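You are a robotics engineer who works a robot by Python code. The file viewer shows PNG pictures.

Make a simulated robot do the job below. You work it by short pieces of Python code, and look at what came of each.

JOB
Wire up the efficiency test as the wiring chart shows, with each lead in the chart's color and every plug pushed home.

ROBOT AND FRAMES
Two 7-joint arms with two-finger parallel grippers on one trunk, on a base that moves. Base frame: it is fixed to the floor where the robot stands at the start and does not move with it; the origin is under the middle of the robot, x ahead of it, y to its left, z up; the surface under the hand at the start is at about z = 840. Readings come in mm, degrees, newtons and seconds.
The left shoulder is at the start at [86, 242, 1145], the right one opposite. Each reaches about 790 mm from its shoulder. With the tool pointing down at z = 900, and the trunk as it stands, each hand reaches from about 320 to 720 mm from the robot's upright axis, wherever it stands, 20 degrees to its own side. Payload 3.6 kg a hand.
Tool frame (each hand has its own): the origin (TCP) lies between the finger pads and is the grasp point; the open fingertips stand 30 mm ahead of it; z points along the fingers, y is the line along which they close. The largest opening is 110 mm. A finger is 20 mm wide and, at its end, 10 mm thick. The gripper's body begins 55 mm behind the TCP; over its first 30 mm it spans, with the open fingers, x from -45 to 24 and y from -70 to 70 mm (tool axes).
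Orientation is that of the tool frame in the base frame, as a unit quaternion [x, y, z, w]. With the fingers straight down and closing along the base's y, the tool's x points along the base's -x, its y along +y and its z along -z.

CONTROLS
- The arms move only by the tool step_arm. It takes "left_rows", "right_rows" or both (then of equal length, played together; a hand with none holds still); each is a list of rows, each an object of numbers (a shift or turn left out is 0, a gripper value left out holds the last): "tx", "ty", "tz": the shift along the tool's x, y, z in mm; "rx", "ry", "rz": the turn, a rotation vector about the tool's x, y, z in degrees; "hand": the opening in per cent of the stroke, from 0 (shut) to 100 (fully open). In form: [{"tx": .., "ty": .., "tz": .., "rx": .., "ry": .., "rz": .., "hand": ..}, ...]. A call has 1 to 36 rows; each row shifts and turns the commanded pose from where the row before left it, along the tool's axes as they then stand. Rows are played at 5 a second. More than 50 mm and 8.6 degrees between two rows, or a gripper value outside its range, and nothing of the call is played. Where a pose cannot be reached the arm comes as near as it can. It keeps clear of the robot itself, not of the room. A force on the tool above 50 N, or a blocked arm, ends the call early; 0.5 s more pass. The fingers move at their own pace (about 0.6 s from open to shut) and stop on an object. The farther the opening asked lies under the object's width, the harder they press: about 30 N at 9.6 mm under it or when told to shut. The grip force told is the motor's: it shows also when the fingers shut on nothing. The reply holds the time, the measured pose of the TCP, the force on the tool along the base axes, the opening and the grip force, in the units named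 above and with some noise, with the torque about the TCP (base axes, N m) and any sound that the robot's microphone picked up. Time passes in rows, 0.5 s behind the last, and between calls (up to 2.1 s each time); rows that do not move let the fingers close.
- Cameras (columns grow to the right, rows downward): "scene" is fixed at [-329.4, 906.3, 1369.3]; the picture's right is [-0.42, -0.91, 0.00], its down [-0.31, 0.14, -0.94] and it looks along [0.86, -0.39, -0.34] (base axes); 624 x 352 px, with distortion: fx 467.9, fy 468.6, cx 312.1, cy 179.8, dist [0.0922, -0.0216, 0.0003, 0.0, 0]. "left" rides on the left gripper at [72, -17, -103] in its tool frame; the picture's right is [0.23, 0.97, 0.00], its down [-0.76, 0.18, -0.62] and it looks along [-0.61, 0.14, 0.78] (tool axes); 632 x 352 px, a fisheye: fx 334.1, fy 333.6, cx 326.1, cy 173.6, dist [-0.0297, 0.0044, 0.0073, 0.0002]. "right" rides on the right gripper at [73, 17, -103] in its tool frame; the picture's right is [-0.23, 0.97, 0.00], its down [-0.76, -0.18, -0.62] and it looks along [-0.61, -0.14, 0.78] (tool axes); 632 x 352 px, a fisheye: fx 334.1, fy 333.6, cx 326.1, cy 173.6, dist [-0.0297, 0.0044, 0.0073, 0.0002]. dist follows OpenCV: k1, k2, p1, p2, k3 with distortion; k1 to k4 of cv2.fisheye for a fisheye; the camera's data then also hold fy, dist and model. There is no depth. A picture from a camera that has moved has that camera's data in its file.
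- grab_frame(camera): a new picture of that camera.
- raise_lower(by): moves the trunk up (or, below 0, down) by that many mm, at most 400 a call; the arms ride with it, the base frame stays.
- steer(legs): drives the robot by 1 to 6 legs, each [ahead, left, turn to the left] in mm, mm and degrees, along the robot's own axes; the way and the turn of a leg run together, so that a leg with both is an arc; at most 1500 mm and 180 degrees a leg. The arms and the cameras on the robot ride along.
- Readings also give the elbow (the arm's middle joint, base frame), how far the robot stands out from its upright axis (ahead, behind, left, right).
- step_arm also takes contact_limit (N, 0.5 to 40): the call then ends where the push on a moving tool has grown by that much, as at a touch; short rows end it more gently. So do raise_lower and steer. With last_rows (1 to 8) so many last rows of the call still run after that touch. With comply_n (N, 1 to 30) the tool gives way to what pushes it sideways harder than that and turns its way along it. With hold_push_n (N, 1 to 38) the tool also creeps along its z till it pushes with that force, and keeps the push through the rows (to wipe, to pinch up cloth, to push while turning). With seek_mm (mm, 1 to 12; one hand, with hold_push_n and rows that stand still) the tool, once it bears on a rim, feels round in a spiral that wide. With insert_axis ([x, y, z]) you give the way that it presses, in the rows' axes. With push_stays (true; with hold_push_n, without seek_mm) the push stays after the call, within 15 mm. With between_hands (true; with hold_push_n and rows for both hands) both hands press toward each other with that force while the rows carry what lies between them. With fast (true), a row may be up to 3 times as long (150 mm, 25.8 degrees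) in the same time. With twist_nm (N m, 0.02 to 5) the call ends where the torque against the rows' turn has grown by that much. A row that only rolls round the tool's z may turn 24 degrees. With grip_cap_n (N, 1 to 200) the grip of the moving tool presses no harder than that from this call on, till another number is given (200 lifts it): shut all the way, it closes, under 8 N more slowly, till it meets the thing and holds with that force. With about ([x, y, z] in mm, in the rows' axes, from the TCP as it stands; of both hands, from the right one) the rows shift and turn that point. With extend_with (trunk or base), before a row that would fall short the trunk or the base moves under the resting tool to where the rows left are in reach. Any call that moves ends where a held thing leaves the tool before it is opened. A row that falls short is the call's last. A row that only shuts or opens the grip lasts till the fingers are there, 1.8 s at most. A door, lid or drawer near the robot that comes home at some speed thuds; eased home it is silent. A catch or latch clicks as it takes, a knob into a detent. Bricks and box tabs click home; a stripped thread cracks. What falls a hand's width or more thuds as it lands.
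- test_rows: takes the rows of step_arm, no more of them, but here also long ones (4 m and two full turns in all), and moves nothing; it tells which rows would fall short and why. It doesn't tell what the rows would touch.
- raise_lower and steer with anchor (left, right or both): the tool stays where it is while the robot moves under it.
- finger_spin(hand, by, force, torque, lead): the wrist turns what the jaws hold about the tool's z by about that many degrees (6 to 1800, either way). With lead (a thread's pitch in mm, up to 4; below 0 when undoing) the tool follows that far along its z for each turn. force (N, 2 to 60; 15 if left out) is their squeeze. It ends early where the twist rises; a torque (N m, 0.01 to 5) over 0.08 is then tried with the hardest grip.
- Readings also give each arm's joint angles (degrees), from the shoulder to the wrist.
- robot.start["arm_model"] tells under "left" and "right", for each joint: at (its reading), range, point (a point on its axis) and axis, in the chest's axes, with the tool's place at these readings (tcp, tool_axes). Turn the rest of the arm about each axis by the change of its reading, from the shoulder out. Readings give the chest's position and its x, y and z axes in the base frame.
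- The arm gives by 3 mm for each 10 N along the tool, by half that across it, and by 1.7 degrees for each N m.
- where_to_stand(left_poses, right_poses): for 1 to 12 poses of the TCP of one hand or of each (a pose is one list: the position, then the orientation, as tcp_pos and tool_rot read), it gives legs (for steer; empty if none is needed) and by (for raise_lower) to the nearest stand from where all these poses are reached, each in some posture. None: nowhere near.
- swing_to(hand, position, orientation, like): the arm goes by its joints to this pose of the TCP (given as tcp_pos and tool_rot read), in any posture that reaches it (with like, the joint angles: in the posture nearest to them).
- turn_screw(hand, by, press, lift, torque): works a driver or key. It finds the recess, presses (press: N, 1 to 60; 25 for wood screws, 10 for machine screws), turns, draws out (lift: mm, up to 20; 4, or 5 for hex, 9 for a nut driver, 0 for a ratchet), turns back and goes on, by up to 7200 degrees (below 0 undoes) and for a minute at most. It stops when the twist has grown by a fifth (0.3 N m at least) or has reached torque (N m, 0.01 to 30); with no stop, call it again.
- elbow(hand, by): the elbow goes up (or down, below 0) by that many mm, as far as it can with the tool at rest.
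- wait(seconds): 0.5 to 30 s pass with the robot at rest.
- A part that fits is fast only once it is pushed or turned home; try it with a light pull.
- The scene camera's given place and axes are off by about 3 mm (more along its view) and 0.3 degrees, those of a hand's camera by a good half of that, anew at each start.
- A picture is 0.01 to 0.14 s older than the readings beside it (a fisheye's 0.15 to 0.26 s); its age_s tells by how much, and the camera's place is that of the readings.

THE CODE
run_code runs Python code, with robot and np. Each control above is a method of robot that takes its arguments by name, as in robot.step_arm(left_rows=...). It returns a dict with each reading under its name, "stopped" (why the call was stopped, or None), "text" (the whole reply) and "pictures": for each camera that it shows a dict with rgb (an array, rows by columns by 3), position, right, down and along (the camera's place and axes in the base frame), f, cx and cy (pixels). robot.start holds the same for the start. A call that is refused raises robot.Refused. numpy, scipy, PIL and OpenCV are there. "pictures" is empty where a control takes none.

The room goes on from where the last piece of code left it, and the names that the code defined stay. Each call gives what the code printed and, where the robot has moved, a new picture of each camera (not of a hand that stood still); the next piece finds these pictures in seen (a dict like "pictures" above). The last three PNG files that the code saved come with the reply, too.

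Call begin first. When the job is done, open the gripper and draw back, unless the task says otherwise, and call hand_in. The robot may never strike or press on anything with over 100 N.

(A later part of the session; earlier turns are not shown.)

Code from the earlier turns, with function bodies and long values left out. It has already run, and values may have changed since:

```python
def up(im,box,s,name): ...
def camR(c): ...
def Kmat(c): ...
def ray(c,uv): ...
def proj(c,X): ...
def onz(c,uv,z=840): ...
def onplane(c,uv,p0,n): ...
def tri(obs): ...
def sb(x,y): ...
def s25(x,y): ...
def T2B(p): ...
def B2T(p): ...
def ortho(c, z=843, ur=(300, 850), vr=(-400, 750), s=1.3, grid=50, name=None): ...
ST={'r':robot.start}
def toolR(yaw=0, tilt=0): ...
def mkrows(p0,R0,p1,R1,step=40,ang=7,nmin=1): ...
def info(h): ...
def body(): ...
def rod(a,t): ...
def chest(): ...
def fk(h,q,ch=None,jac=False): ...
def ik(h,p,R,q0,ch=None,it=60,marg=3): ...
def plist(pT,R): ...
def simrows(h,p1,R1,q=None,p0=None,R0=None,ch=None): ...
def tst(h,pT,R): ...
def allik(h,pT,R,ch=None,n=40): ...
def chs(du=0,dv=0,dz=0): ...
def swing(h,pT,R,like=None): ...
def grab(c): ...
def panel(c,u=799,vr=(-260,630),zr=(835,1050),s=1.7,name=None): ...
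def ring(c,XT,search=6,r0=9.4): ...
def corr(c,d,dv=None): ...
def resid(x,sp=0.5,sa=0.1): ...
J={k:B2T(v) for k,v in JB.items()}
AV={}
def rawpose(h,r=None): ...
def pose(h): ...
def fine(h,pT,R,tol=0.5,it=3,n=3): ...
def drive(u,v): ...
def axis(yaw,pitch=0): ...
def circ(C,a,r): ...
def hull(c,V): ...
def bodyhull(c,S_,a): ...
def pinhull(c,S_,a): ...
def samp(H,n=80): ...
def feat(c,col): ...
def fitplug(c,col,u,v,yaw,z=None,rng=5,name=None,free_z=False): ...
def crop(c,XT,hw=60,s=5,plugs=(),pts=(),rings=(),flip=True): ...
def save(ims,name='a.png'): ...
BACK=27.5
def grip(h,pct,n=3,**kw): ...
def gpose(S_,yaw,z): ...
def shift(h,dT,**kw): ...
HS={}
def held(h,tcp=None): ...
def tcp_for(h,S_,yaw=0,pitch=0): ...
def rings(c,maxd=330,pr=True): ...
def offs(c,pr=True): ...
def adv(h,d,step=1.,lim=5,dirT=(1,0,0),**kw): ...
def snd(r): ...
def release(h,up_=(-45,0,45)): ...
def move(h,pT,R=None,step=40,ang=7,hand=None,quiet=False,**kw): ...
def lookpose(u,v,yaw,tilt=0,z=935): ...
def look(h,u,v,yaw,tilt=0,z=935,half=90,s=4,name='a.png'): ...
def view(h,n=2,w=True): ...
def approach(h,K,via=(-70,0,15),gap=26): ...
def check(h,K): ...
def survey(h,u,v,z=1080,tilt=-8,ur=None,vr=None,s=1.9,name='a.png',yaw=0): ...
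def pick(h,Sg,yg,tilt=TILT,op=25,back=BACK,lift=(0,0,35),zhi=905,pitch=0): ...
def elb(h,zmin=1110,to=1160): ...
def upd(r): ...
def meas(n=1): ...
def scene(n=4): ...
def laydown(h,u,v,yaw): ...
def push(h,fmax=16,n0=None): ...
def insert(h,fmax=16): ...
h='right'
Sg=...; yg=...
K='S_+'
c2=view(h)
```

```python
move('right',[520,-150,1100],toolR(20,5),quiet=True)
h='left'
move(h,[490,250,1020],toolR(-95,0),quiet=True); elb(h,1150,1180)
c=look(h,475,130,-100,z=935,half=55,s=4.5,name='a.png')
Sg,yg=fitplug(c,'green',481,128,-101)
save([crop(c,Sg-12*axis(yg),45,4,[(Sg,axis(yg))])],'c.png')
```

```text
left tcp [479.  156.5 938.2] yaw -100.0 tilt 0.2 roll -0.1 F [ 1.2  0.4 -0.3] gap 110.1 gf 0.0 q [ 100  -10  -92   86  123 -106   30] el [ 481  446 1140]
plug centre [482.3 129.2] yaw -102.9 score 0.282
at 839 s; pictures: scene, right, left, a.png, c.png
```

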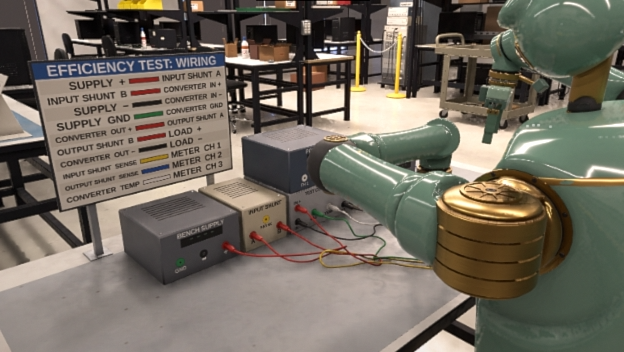

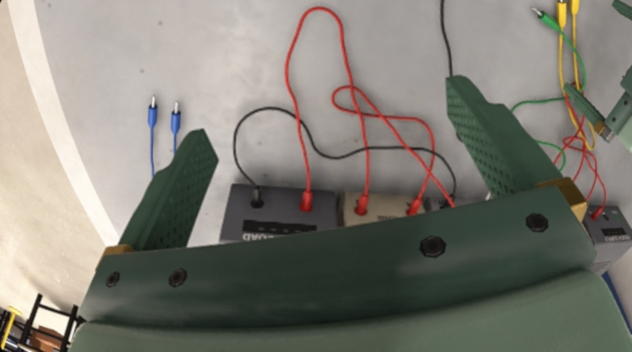

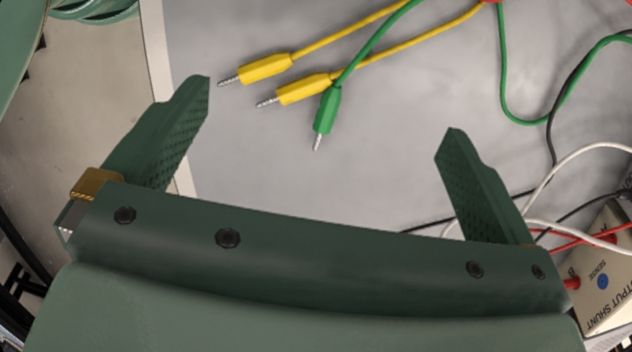

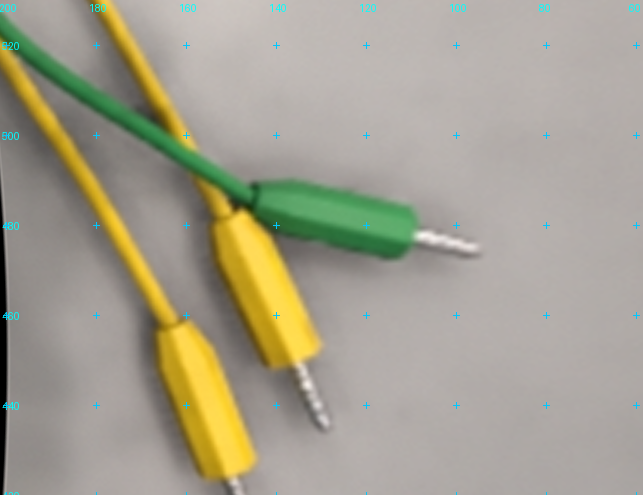

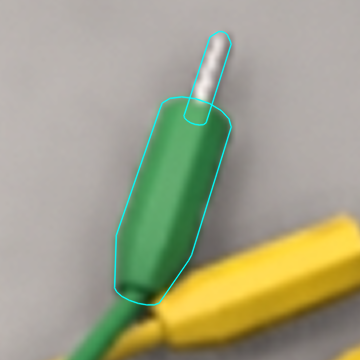

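```python
def roughpick(h,Sg,yg,back=12,op=20,dz=1.5):
    R0=toolR(yg,0); g=Sg-back*axis(yg)
    move(h,[g[0],g[1],895],R0,hand=op,quiet=True); view(h,n=1)
    r=move(h,[g[0],g[1],870+dz],R0,step=4,contact_limit=4,quiet=True)
    if r['stopped']: print('touched early'); info(h)
    grip(h,0,5); info(h); ST['rb']=back; ST['rz']=pose(h)[0][2]
    return 8<ST['r'][h+'_finger_gap']<13.5
def roughlay(h,u,v,yaw):
    g=np.array([u,v,0])+(17-ST['rb'])*axis(yaw)
    move(h,[g[0],g[1],ST['rz']+10],toolR(yaw,0),step=15,quiet=True)
    move(h,[g[0],g[1],ST['rz']+0.5],step=3,contact_limit=3,quiet=True)
    grip(h,22,3); shift(h,[0,0,35],step=15,quiet=True)
if roughpick(h,Sg,yg,back=6,op=18):
    shift(h,[0,0,30],step=12,quiet=True)
    move(h,[465,250,905],toolR(-50,0),step=12,quiet=True)
    move(h,[500,370,900],toolR(0,0),step=12,quiet=True); meas(1); print(AV[h+'F'])
    roughlay(h,530,410,20)
    c=look(h,530,405,15,z=935,half=60,s=3.5,name='a.png')
    Sg,yg=fitplug(c,'green',530,408,20)
    save([crop(c,Sg-12*axis(yg),45,4,[(Sg,axis(yg))])],'c.png')
```

```text
left tcp [479.1 117.9 872.5] yaw -102.8 tilt 0.1 roll 0.1 F [-0.2 -1.   1.8] gap 11.0 gf 29.7 q [  91  -18  -96   74  113 -102   22] el [ 460  406 1092]
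[-0.9 -0.7 -0.3]
left tcp [504.5 400.4 934.2] yaw 15.0 tilt -0.0 roll -0.1 F [-0.3  0.4 -0.5] gap 109.5 gf 0.0 q [ 117   32 -113  120  120  -84  124] el [ 451  672 1217]
plug centre [534.  411.5] yaw 7.4 score 0.283
at 857 s; pictures: scene, left, a.png, c.png
```

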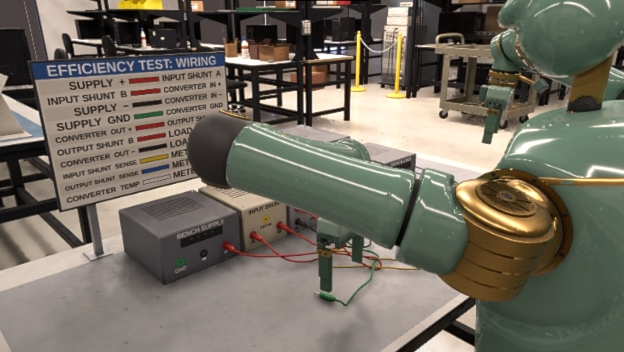

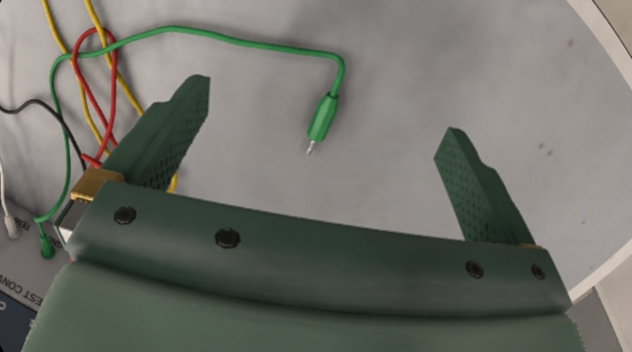

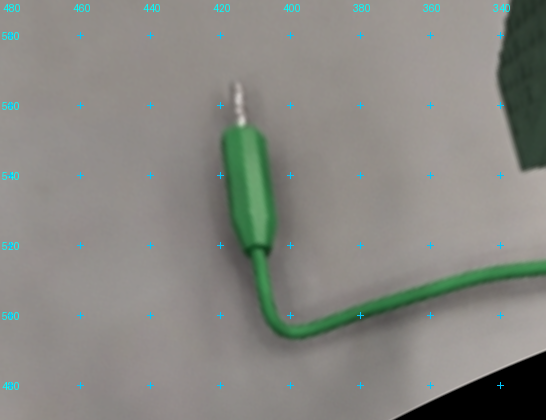

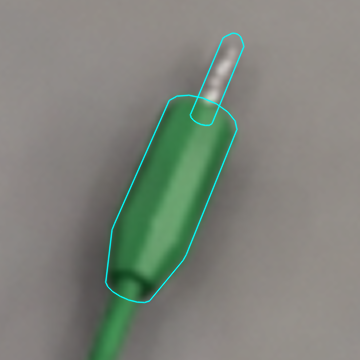

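```python
move('left',[470,540,1120],toolR(-20,10),quiet=True)
h='right'
move(h,[480,-60,1010],toolR(100,0),quiet=True); elb(h,1250,1260)
c=look(h,441,-25,170,z=940,name=None); elb(h,1170,1190)
Sg,yg=fitplug(c,'black',441,-27,177)
p=Sg-BACK*axis(yg); p[2]=871; tst(h,p,toolR(yg,30))
save([crop(c,Sg-12*axis(yg),45,4,[(Sg,axis(yg))])],'c.png')
okp=pick(h,Sg,yg,op=24,lift=(0,5,45))
```

```text
elbow 1153 -> 1235 
right tcp [468.1 -30.4 939.3] yaw 170.0 tilt 0.1 roll -0.2 F [-0.8  0.4  0. ] gap 109.8 gf 0.0 q [ 123   75 -119  131  119  -97  -85] el [ 285 -247 1177]
plug centre [441.8 -28.3] yaw 174.2 score 0.196
every row is in reach | model [ 110.5   60.4 -124.4  109.2  141.3 -100.7 -101.8] 0.0053607070208426776
touch at -0.0 True [-1.9  0.2  1.7]
right tcp [453.  -31.1 870.6] yaw 174.0 tilt 30.0 roll -0.3 F [0.6 0.5 0.8] gap 11.0 gf 30.3 q [ 110   61 -124  109  141 -101 -102] el [ 352 -214 1160]
in hand [-12.3  -1.4  35.5]
gap 11.0 F [-0.1 -0.8  0.8]
at 878 s; pictures: scene, right, left, c.png, a.png
```

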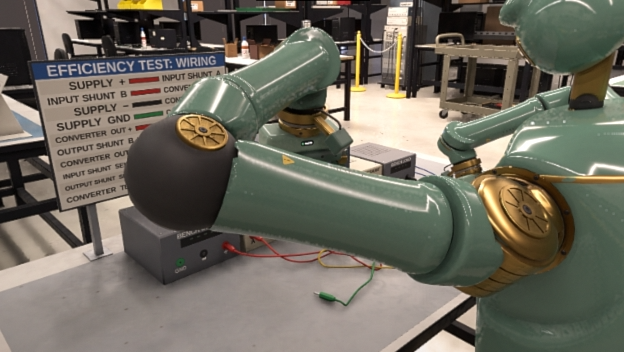

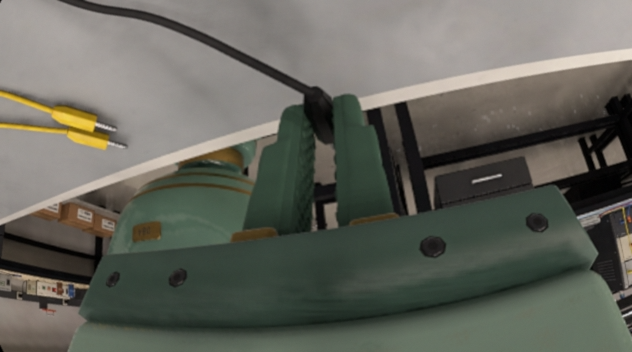

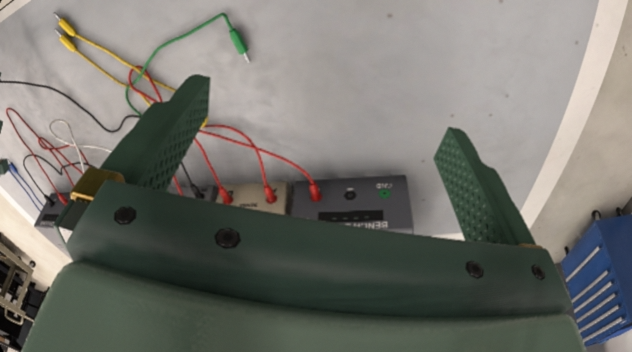

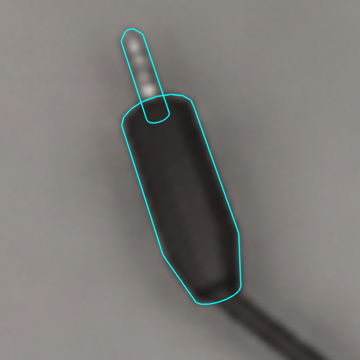

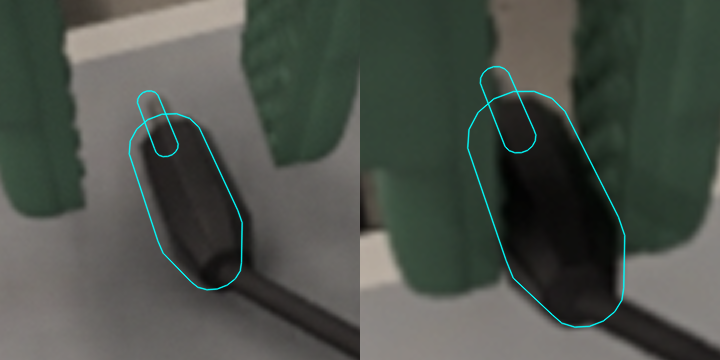

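```python
move(h,*tcp_for(h,[440,90,970],yaw=120),step=15,quiet=True)
move(h,*tcp_for(h,[480,260,1040],yaw=80),step=15); meas(1); print(AV[h+'F'])
r=upd(robot.steer(legs=[[0,250,0]],anchor='right')); print(r['stopped']); body(); info(h)
cl=view('left',n=1)
```

```text
right tcp [ 474.3  231.2 1063.8] yaw 79.9 tilt 30.0 roll -0.3 F [ 0.3 -0.4 -0.7] gap 11.0 gf 29.8 q [ 146   37 -122  130  130  -44    8] el [ 372 -124 1321]
[ 0.1  1.1 -1. ]
None
base [ 95.4 540.9] hd 0.0 chest [ 157.7  537.2 1151.7] bow 10.4 travel [-265.0, 498.0] out [436.0, 318.0, 576.0, 619.0] t 889.6
right tcp [ 475.1  231.1 1063.7] yaw 80.0 tilt 30.1 roll -0.2 F [ 0.1  0.2 -0.4] gap 11.0 gf 29.9 q [ 154   86 -129  124  148  -93  -15] el [ 213  -14 1173]
at 890 s; pictures: scene, right, left
```

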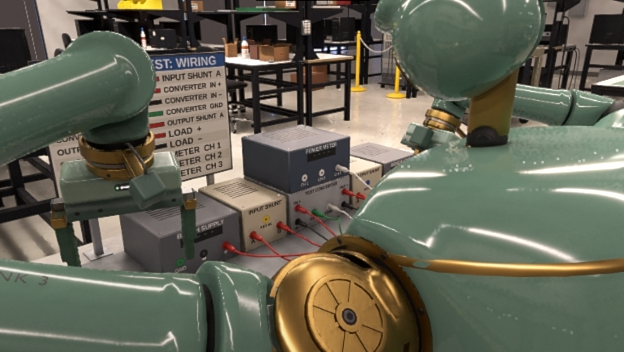

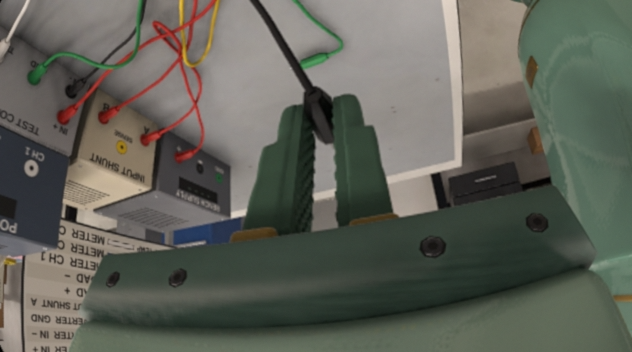

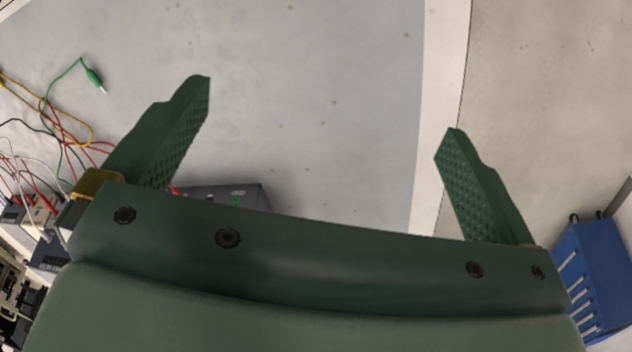

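```python
K='S_-'
move(h,*tcp_for(h,[570,400,1010],yaw=55),step=12,quiet=True); meas(1); print(AV[h+'F'])
move(h,*tcp_for(h,[650,500,950],yaw=25),step=12,quiet=True); meas(1); print(AV[h+'F'])
move(h,*tcp_for(h,[715,523,905],yaw=5),step=12); meas(1); print(AV[h+'F'])
c=approach(h,K,via=(-55,0,10))
save([crop(c,held(h)[0],60,3,[held(h)],rings=[ST['Jt']])],'c.png')
```

```text
[-0.1  0.3  0.2]
[-0.2 -0.2  0.4]
right tcp [686.3 521.2 931.3] yaw 5.1 tilt 30.5 roll 0.2 F [ 0.1 -0.1 -0.2] gap 11.0 gf 29.4 q [ 119    7 -126   89   92  -59  102] el [ 480  287 1236]
[-0.5  0.9 -0.1]
S_GND(0.4,1.0)
err [-31.4  -1.1   0.2] F [-1.  -1.1  0.1]
err [-27.5  -0.3  -0.1] ax [57.3  0.   0.3]
right tcp [745.4 522.4 904.1] yaw 0.0 tilt 30.3 roll -0.3 F [-0.1  0.4  0. ] gap 11.0 gf 30.5 q [ 110    1 -124   68   97  -60   92] el [ 486  315 1188]
at 904 s; pictures: scene, right, c.png
```

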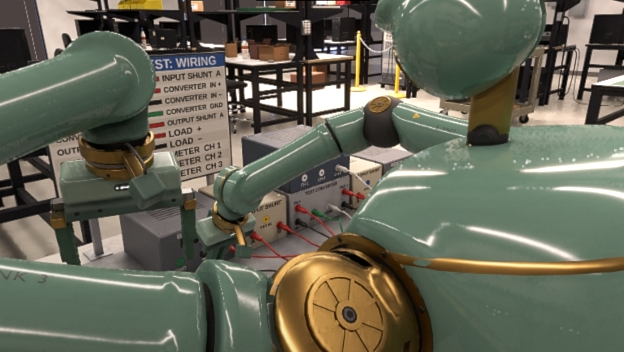

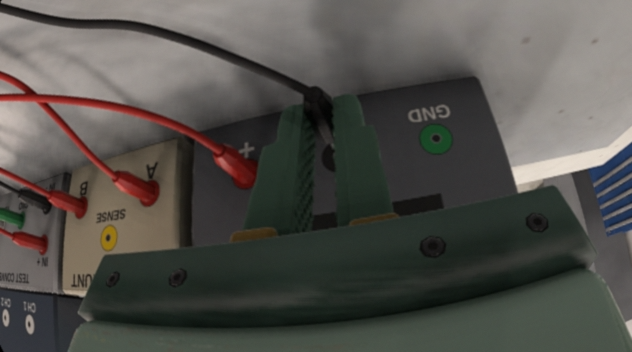

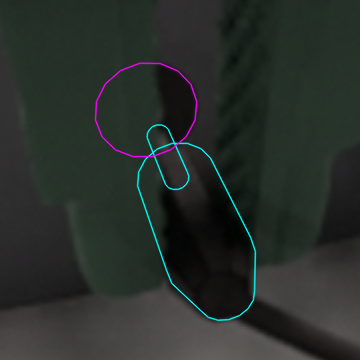

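```python
if insert(h):
    release(h); check(h,K)
    move(h,[620,470,1050],toolR(0,15),hand=100,quiet=True)
    c=survey(h,480,380,1080,-5,ur=(440,760),vr=(120,620),s=2.2)
```

```text
half [-11.9   0.8   1.2] [-2.9 -1.1  1.1]  []
-8.1:3N -6.3:3N -5.1:5N -4.7:8N -4.4:8N -2.2:7N 0.6:7N* 1.0:9N -0.8:12N 0.9:15N 1.8:20N end [1.8 1.5 1. ] [-19.6  -4.4   4.3] [(915.9, 'heard: snap')]
right tcp [729.1 523.1 962.7] yaw -0.1 tilt 30.1 roll 0.1 F [ 0.3 -0.2  0.4] gap 21.8 gf 0.1 q [ 117    4 -120   76  101  -66   95] el [ 481  298 1225]
right tcp [ 481.4  378.6 1079.3] yaw -0.2 tilt -5.2 roll 0.3 F [ 0.4  0.1 -0.5] gap 110.2 gf 0.0 q [ 145   38 -119  120  154  -92   95] el [ 369  125 1328]
at 931 s; pictures: scene, right, b.png, a.png
```

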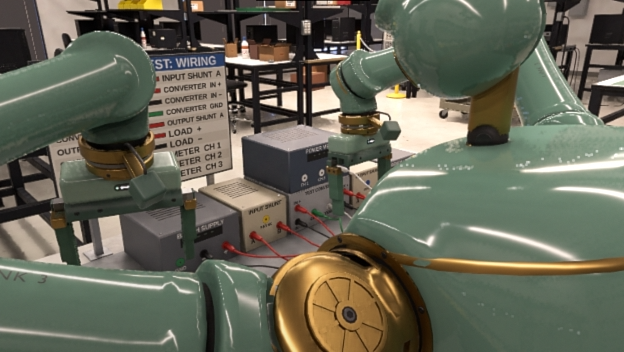

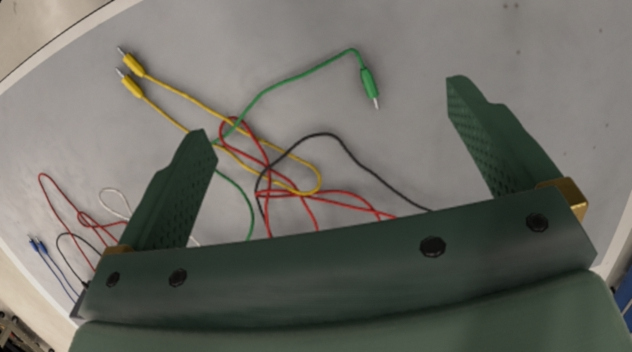

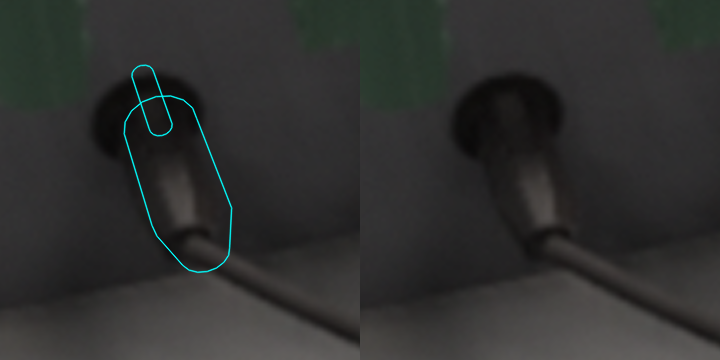

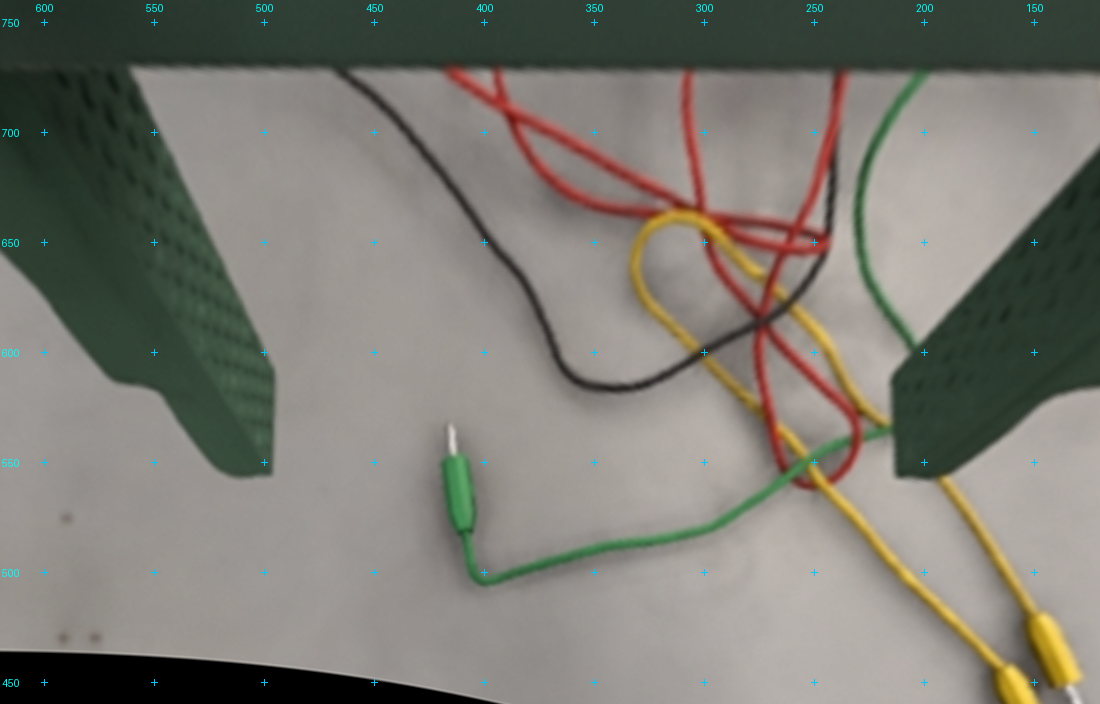

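```python
c=look(h,534,411,7,z=940,name=None)
Sg,yg=fitplug(c,'green',534,411,7)
K='S_GND'
if pick(h,Sg,yg,op=24,lift=(0,5,35)):
    for S_,yw in (([600,480,900],10),([660,540,900],10),([705,575,895],5)):
        r=move(h,*tcp_for(h,S_,yaw=yw),step=8,quiet=True,contact_limit=4); meas(2); print(held(h)[0],AV[h+'F'],r['stopped'])
        if r['stopped']: break
    cl=view('left',n=1); up(cl['rgb'],(0,0,320,260),3,'b.png')
```

```text
right tcp [503.6 406.5 942.7] yaw 6.7 tilt -0.2 roll -0.4 F [ 0.5  0.3 -0.2] gap 110.2 gf 0.1 q [ 126   31 -122  121  122  -76   96] el [ 436  154 1256]
plug centre [534.6 409.2] yaw 8.3 score 0.265
touch at -0.6 True [-0.7 -0.6  1.9]
right tcp [524.2 407.1 870.6] yaw 8.1 tilt 30.0 roll 0.4 F [-0.7  0.3  0.7] gap 11.6 gf 30.2 q [ 111   34 -127  133   63  -78  129] el [ 448  144 1182]
in hand [-11.6   0.5  35.1]
gap 11.6 F [0.3 0.5 0.4]
[599.3 480.2 899.7] [-0.4 -0.1  0.4] None
[660.  540.1 900.4] [-0.2 -0.   0.2] None
[705.7 575.1 895.4] [-0.7 -0.5  0. ] None
at 957 s; pictures: scene, right, a.png, b.png
```

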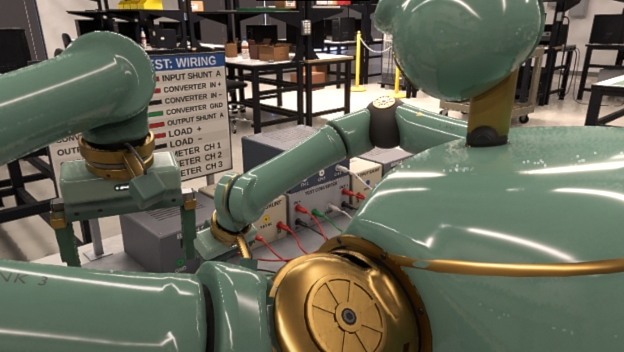

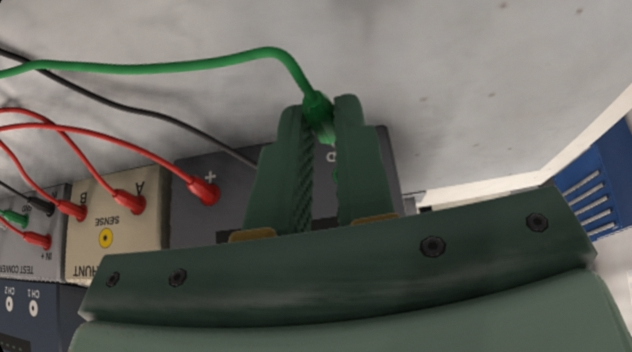

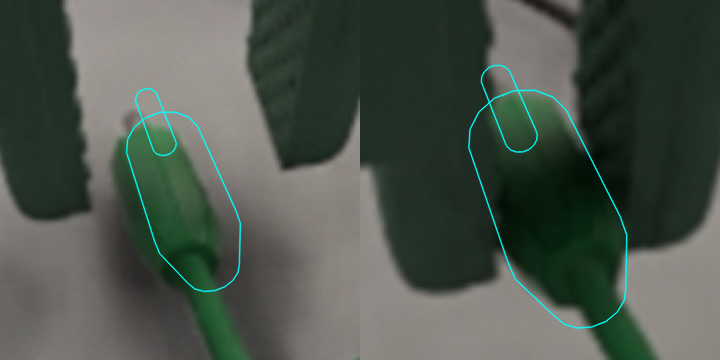

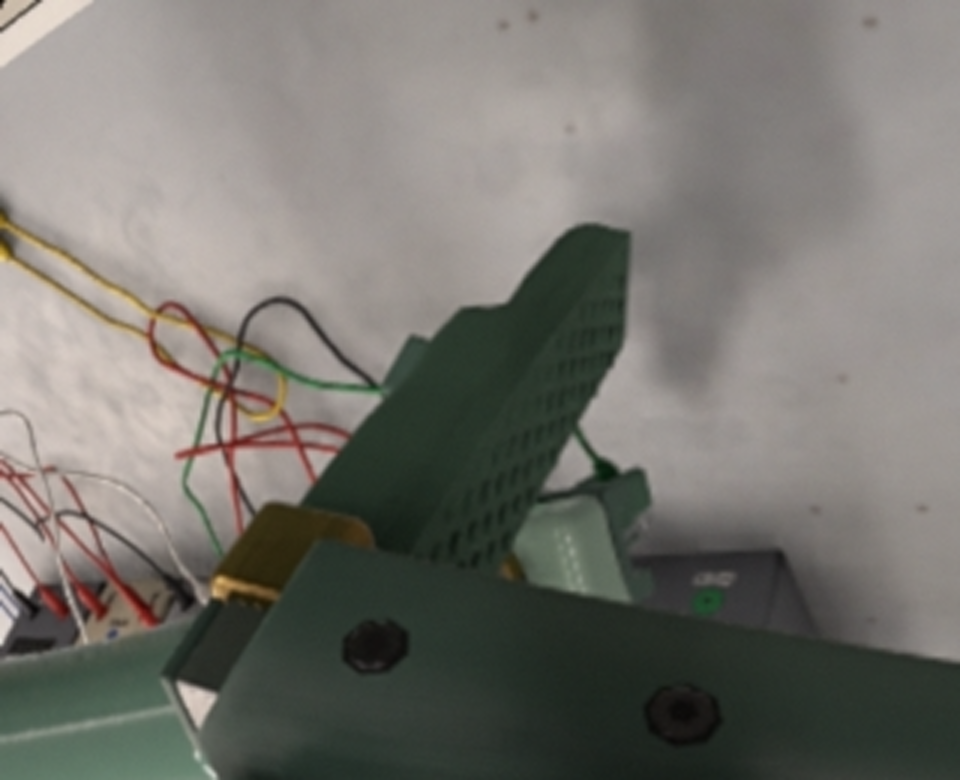

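```python
r=move(h,*tcp_for(h,J[K]+[-45,0,0]),step=8,quiet=True,contact_limit=4); c=view(h); print(held(h)[0],AV[h+'F'],r['stopped'])
Hs=held(h)
move('left',[680,790,1000],toolR(-70,15),quiet=True)
move('left',[715,690,935],toolR(-85,22))
cl=view('left'); offs(cl)
save([crop(cl,Hs[0]-5*Hs[1],40,8,[Hs]),crop(cl,Hs[0]-5*Hs[1],40,8)],'b.png')
```

```text
[756.7 575.9 878.8] [ 0.1  0.1 -1. ] None
left tcp [714.7 689.  935.4] yaw -84.7 tilt 22.0 roll -0.2 F [-1.   0.2  0.1] gap 109.5 gf 0.0 q [ 93  30 -84  67 126 -90 -23] el [ 465  912 1114]
at 964 s; pictures: scene, right, left, b.png
```

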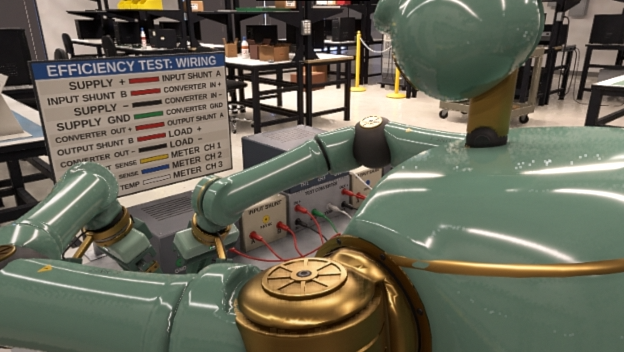

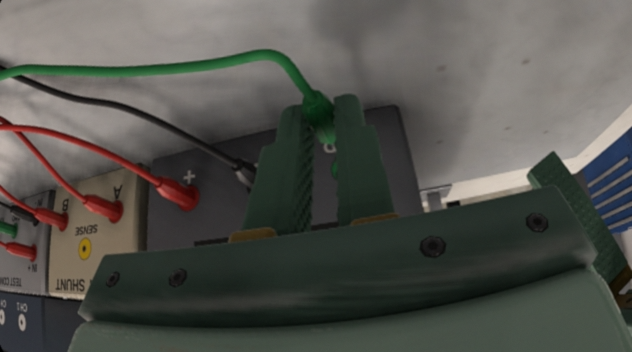

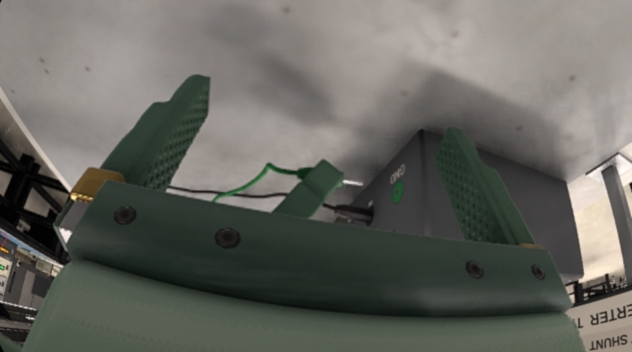

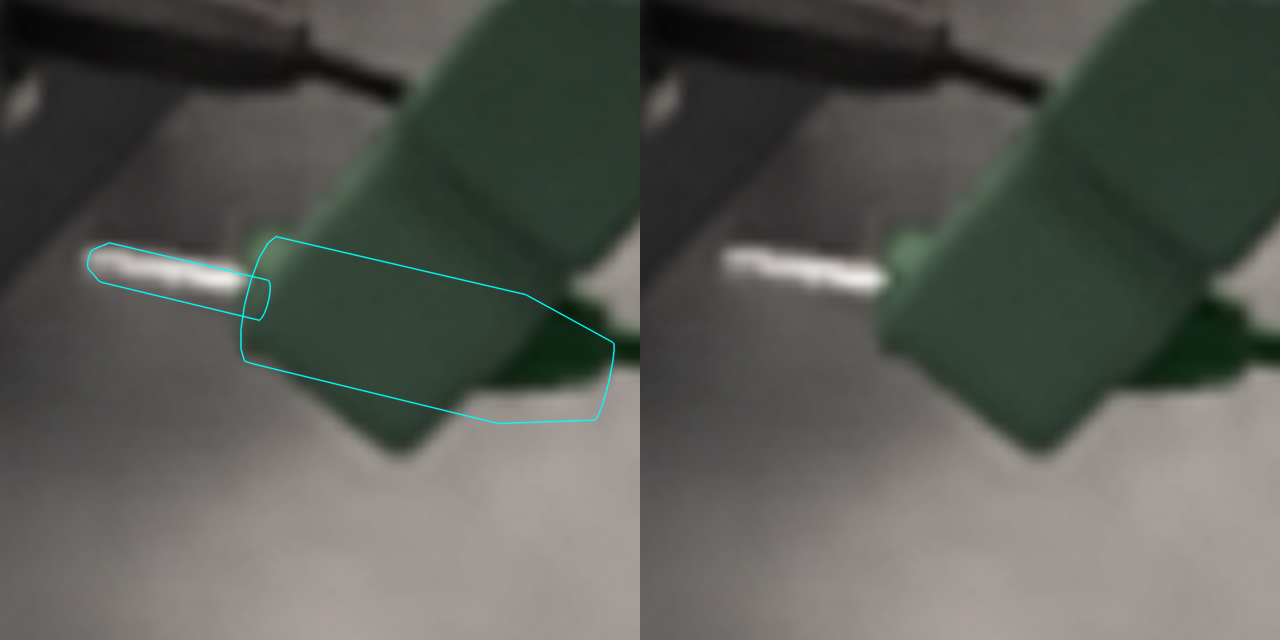

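```python
p,R=c['tcp']
def uncrop(c,XT,hw,s,px):
    uv=proj(c,T2B(XT)); x0,y0=int(uv[0])-hw,int(uv[1])-hw; n=2*hw*s-1
    return np.array([(n-px[0])/s+x0,(n-px[1])/s+y0])
XT=Hs[0]-5*Hs[1]
cor=uncrop(cl,XT,40,8,(400,462))
for yy in (5.8,10,15.8):
    print(yy,(proj(cl,p+R@np.array([10,yy,30]))-cor), (proj(cl,p+R@np.array([-10,yy,30]))-uncrop(cl,XT,40,8,(238,335))))
tip=onplane(cl,uncrop(cl,XT,40,8,(83,259)),p,R[:,1]); rear=onplane(cl,uncrop(cl,XT,40,8,(605,346)),p,R[:,1])
print(B2T(tip),B2T(rear),np.linalg.norm(tip-rear),Hs[0]+18*Hs[1])
a=(tip-rear)/np.linalg.norm(tip-rear); print('pitch',np.degrees(np.arcsin(a[2])))
d=ring(cl,J[K]); print(d)
```

```text
5.8 [-6.2  4.1] [-5.8  4.9]
10 [-4.7  1.4] [-4.   2.4]
15.8 [-2.5 -2.5] [-1.3 -1.1]
[775.5 575.9 878.6] [723.  575.9 882.3] 52.64572071251993 [774.7 575.9 878.9]
pitch -3.9542156119770664
{'P': array([801.2, 580.8, 873.3]), 'uv': array([394.1, 181.9]), 'r': np.float64(9.432852189561983), 'rms': np.float64(1.1822437349566204), 'sc': np.float64(0.13974347106273338), 'mn': np.float64(-0.10562855897046529)}
at 964 s; pictures: none, as the robot has not moved
```

```python
a=axis(0,-4.2); tipT=Hs[0]+18*Hs[1]+np.array([0.5,0,-0.5]); S_=tipT-18*a
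s_=R.T@(T2B(S_)-p); s_[1]=0; a_=R.T@T2B(a); a_[1]=0; a_/=np.linalg.norm(a_); HS[h]=(s_,a_); print(HS[h])
c=approach(h,K,via=None,gap=24); Hs=held(h)
cl=view('left')
save([crop(c,Hs[0],60,4,[Hs],rings=[ST['Jt']]),crop(cl,Hs[0]+8*Hs[1],40,6,[Hs],rings=[ST['Jt']])],'c.png')
```

```text
(array([-12.1,   0. ,  35.2]), array([-0.8,  0. ,  0.6]))
I_S(-0.2,-0.3)
err [-30.1  -0.2  -0.2] F [-0.6 -1.1  0.9]
err [-23.5   0.6   0.5] ax [57.3 -0.2 -0.2]
right tcp [747.8 578.9 902.5] yaw -0.2 tilt 34.4 roll 0.1 F [-0.7  0.  -1.3] gap 11.6 gf 30.1 q [ 103   -5 -115   60   88  -68   97] el [ 490  353 1151]
at 967 s; pictures: scene, right, c.png
```

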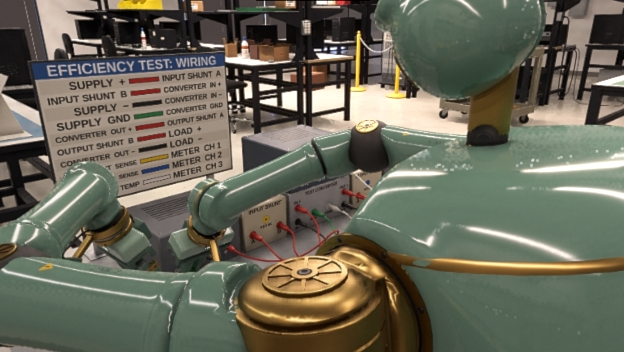

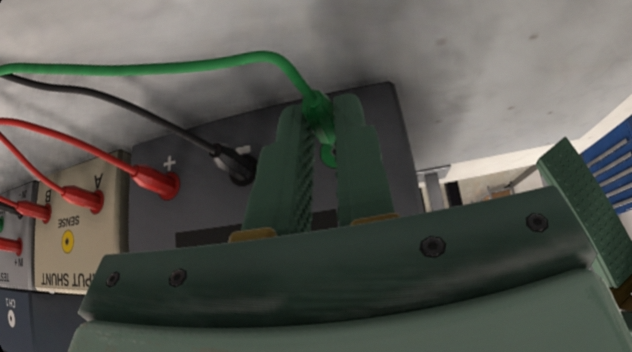

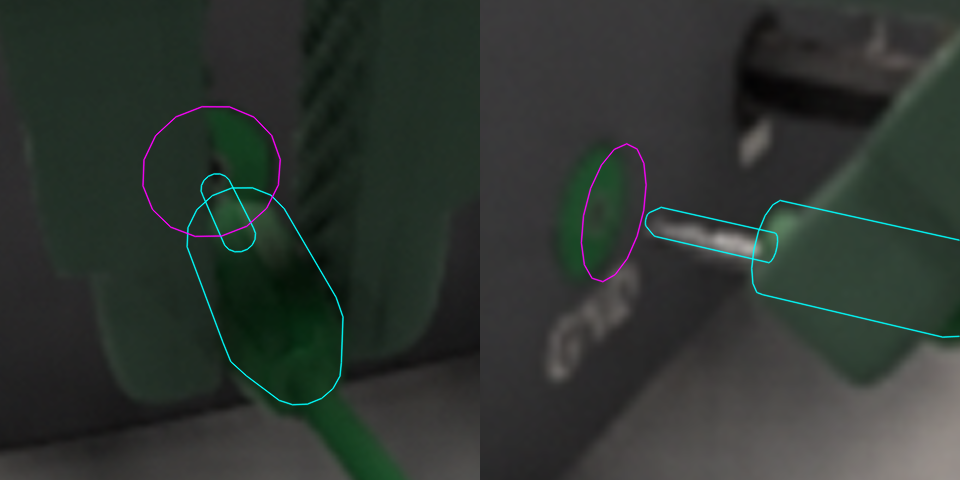

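```python
ST['Jt']=ST['Jt']+np.array([0.5,0.5,0.6])
ok=insert(h)
if ok:
    release(h); check(h,K)
    cl=view('left'); save([crop(cl,J[K]+[-15,-20,0],55,6,[(J[k],axis(0)) for k in ('S_GND','S_-')])],'c.png')
```

```text
half [-12.   -1.    0.5] [-0.5 -1.2  1.9]  []
-9.2:4N -4.9:4N -5.0:3N -3.6:5N -2.6:6N -1.6:9N -1.5:10N 1.7:9N* 2.7:8N 2.6:12N 2.7:17N end [ 2.7  0.1 -0.6] [-17.   -4.2   1.9] [(980.5, 'heard: snap')]
right tcp [726.9 578.  961.4] yaw -0.3 tilt 34.1 roll 0.1 F [ 0.4 -0.3 -0.5] gap 21.7 gf 0.1 q [ 110   -1 -111   70   92  -76  101] el [ 484  331 1190]
at 991 s; pictures: scene, right, b.png, c.png
```

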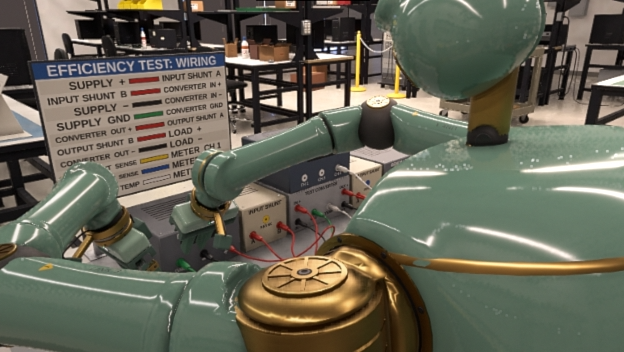

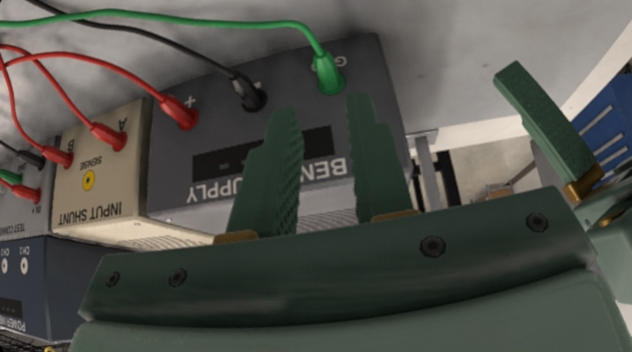

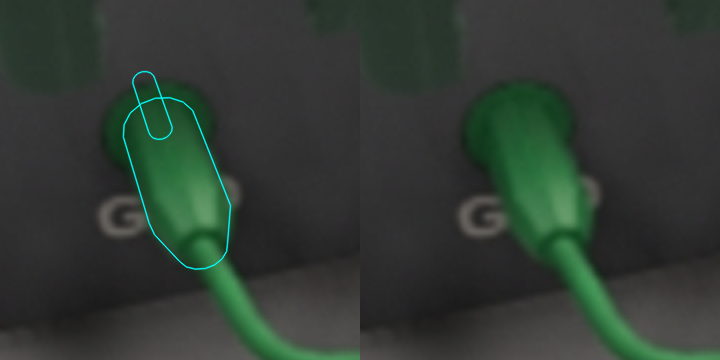

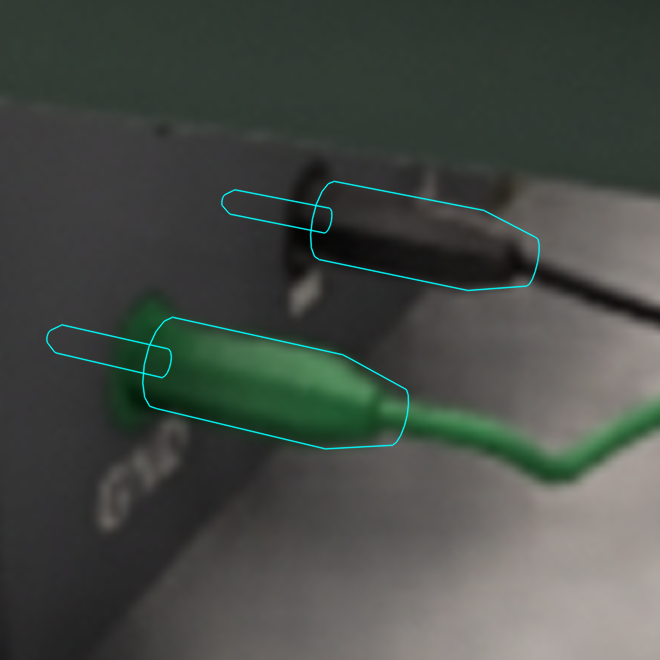

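```python
move('left',[660,760,1020],toolR(-70,15),quiet=True)
move('left',[480,780,1090],toolR(-30,5),quiet=True)
move('right',[640,520,1060],toolR(0,20),hand=100,quiet=True)
move('right',[500,200,1110],toolR(10,5),quiet=True)
drive(97,130)
h='left'
c=survey(h,460,230,1090,-10,ur=(390,690),vr=(30,450),s=2.6)
move(h,[570,270,1100],toolR(0,-3),quiet=True); c2=view(h); ortho(c2,z=850,ur=(530,810),vr=(100,600),s=2.2,name='b.png')
```

```text
None
base [ 91.7 123.7] hd 0.2 chest [ 159.   123.6 1153.4] bow 10.3 travel [-267.0, 496.0] out [449.0, 317.0, 567.0, 598.0] t 1000.0
left tcp [ 461.4  228.4 1091.3] yaw 0.1 tilt -9.8 roll 0.1 F [ 0.  -0.5  0. ] gap 109.5 gf 0.0 q [ 139   31 -108  116  160  -98  106] el [ 404  499 1318]
at 1004 s; pictures: scene, right, left, a.png, b.png
```

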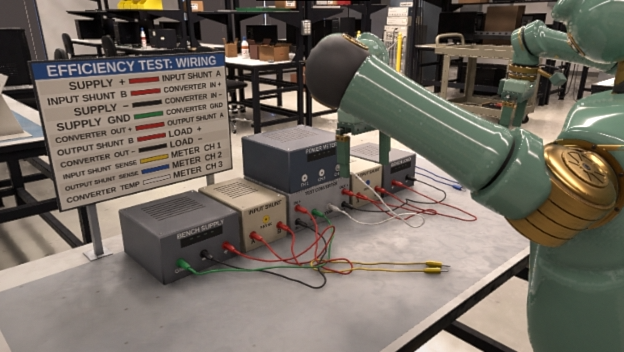

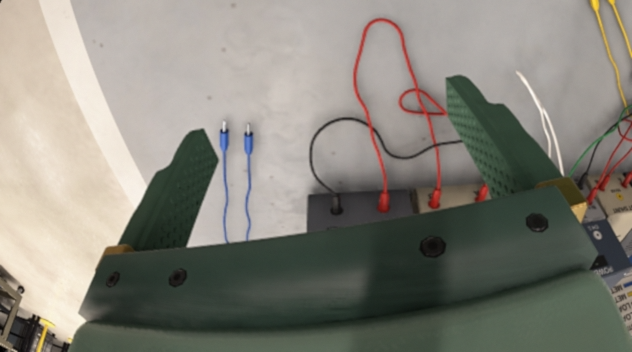

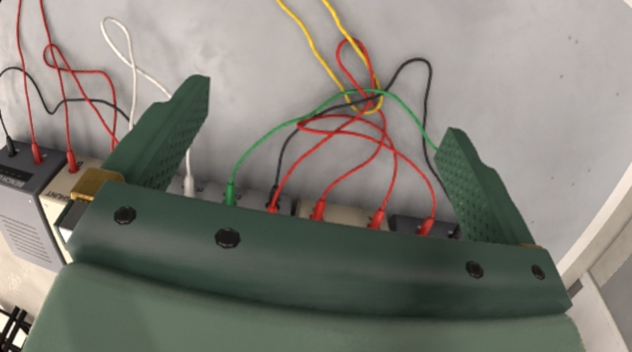

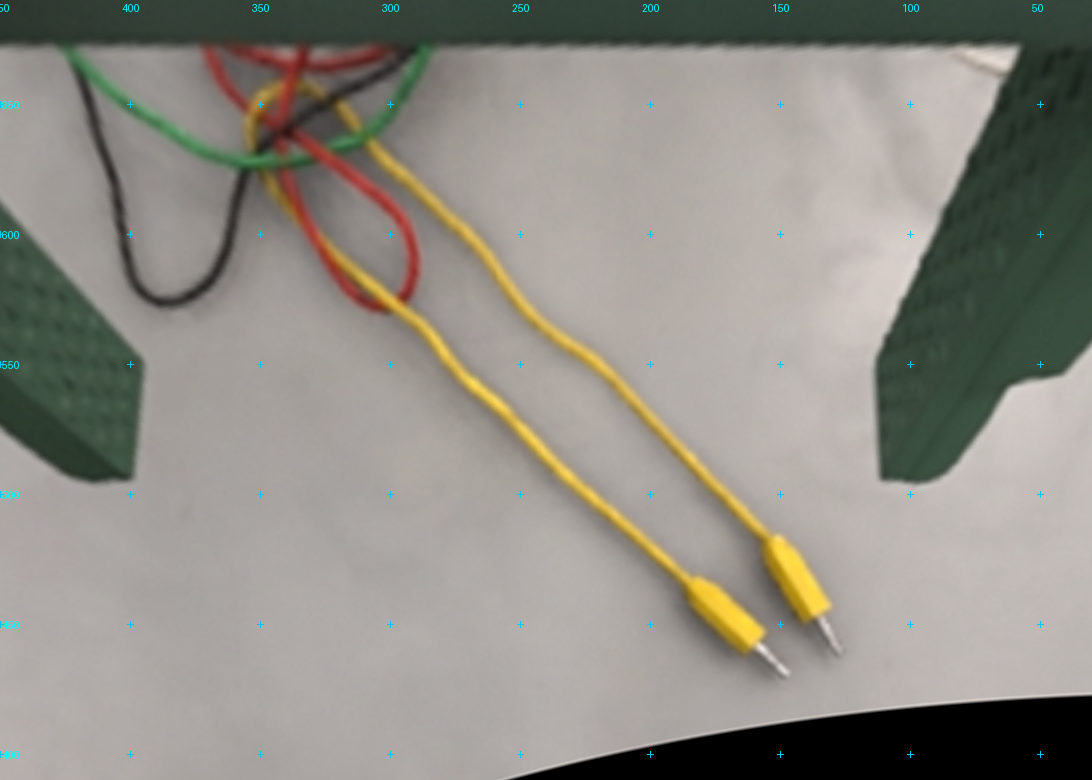

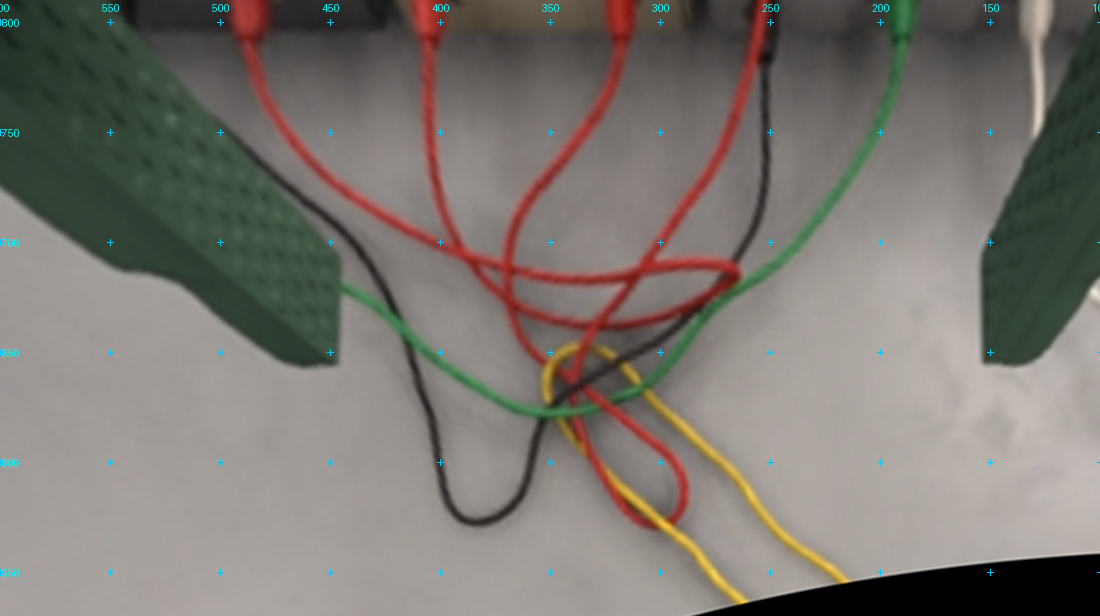

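```python
move(h,[500,240,1020],toolR(-80,0),quiet=True); elb(h,1200,1230)
c=look(h,460,158,-138,z=935,half=50,s=4,name='b.png'); elb(h,1170,1190)
Sa,ya=fitplug(c,'yellow',454,171,-136); Sb,yb=fitplug(c,'yellow',467,143,-151)
save([crop(c,s_-12*axis(y_),45,4,[(s_,axis(y_))]) for s_,y_ in ((Sa,ya),(Sb,yb))],'c.png')
p=Sa-BACK*axis(ya); p[2]=871; tst(h,p,toolR(ya,30))
```

```text
left tcp [478.2 175.4 935.1] yaw -138.1 tilt 0.1 roll -0.6 F [-0.2 -0.3 -0.4] gap 109.5 gf 0.0 q [  92   24  -86  118  122 -115   -5] el [ 475  462 1109]
elbow 1109 -> 1191 
plug centre [455.6 172.2] yaw -133.1 score 0.284
plug centre [469.2 145.1] yaw -147.5 score 0.300
every row is in reach | model [ 87.4  35.2 -96.1 111.8 123.5 -77.4 -40.8] 0.013282913795368964
at 1011 s; pictures: scene, left, b.png, c.png
```

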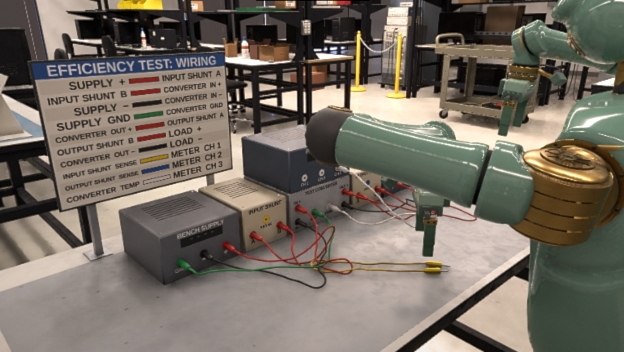

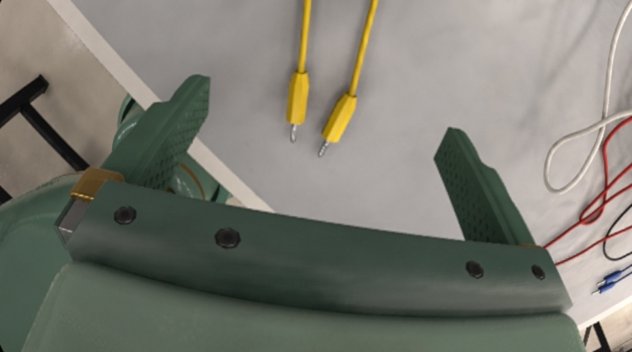

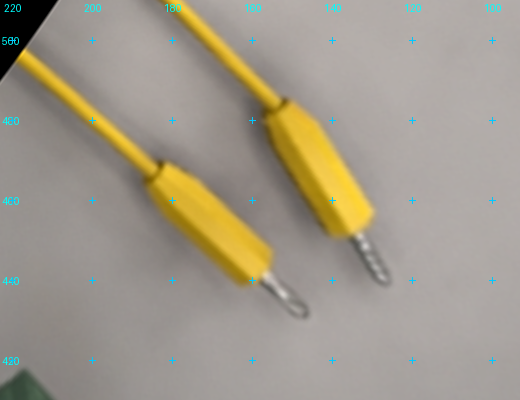

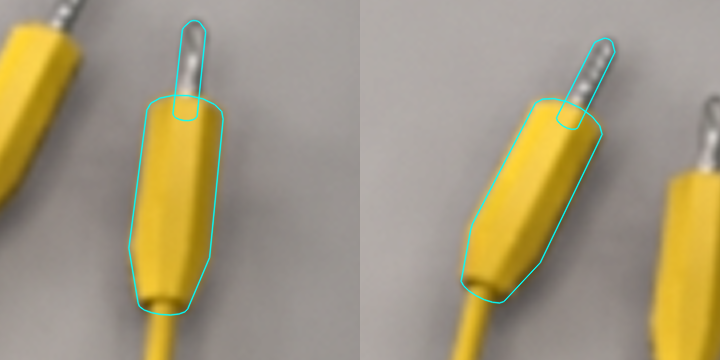

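```python
K='I_S'
if pick(h,Sa,ya,op=18,lift=(0,0,45)):
    for S_,yw in (([500,215,975],-105),([590,290,1025],-60),([680,345,1000],-15),([725,353,945],0)):
        r=move(h,*tcp_for(h,S_,yaw=yw),step=12,quiet=True); meas(1); print(held(h)[0],AV[h+'F'],r['stopped'])
        if r['stopped'] or np.linalg.norm(AV[h+'F'])>3: break
    else:
        c=approach(h,K,via=(-58,0,12))
        save([crop(c,held(h)[0],60,3,[held(h)],rings=[ST['Jt']])],'c.png')
```

```text
touch at +0.1 True [-1.6  0.5  2.6]
left tcp [463.7 180.4 871.7] yaw -133.2 tilt 29.5 roll -0.1 F [ 0.7 -0.2  0.7] gap 10.9 gf 30.1 q [ 87  35 -96 113 123 -78 -40] el [ 441  522 1086]
in hand [-12.1  -0.3  36.4]
gap 10.9 F [-0.6 -0.4 -0.4]
[497.8 214.8 975.6] [ 0.2 -0.1  0. ] None
[ 591.5  291.2 1025.2] [-0.3  0.3 -0.1] None
[678.7 342.8 998.8] [-0.5 -0.   1.1] None
[726.1 353.7 946.6] [-0.1  0.  -0.4] None

err [-32.7   0.8  -2.2] F [-0.1 -0.1  0.3]
err [-25.2  -0.5   1.4] ax [57.3  0.1  0.2]
left tcp [747.2 353.  934.5] yaw 0.1 tilt 30.2 roll -0.1 F [ 0.7 -0.1  0.2] gap 10.9 gf 29.4 q [ 106   39 -106   88   88  -69   76] el [ 439  541 1163]
at 1036 s; pictures: scene, left, a.png, c.png
```

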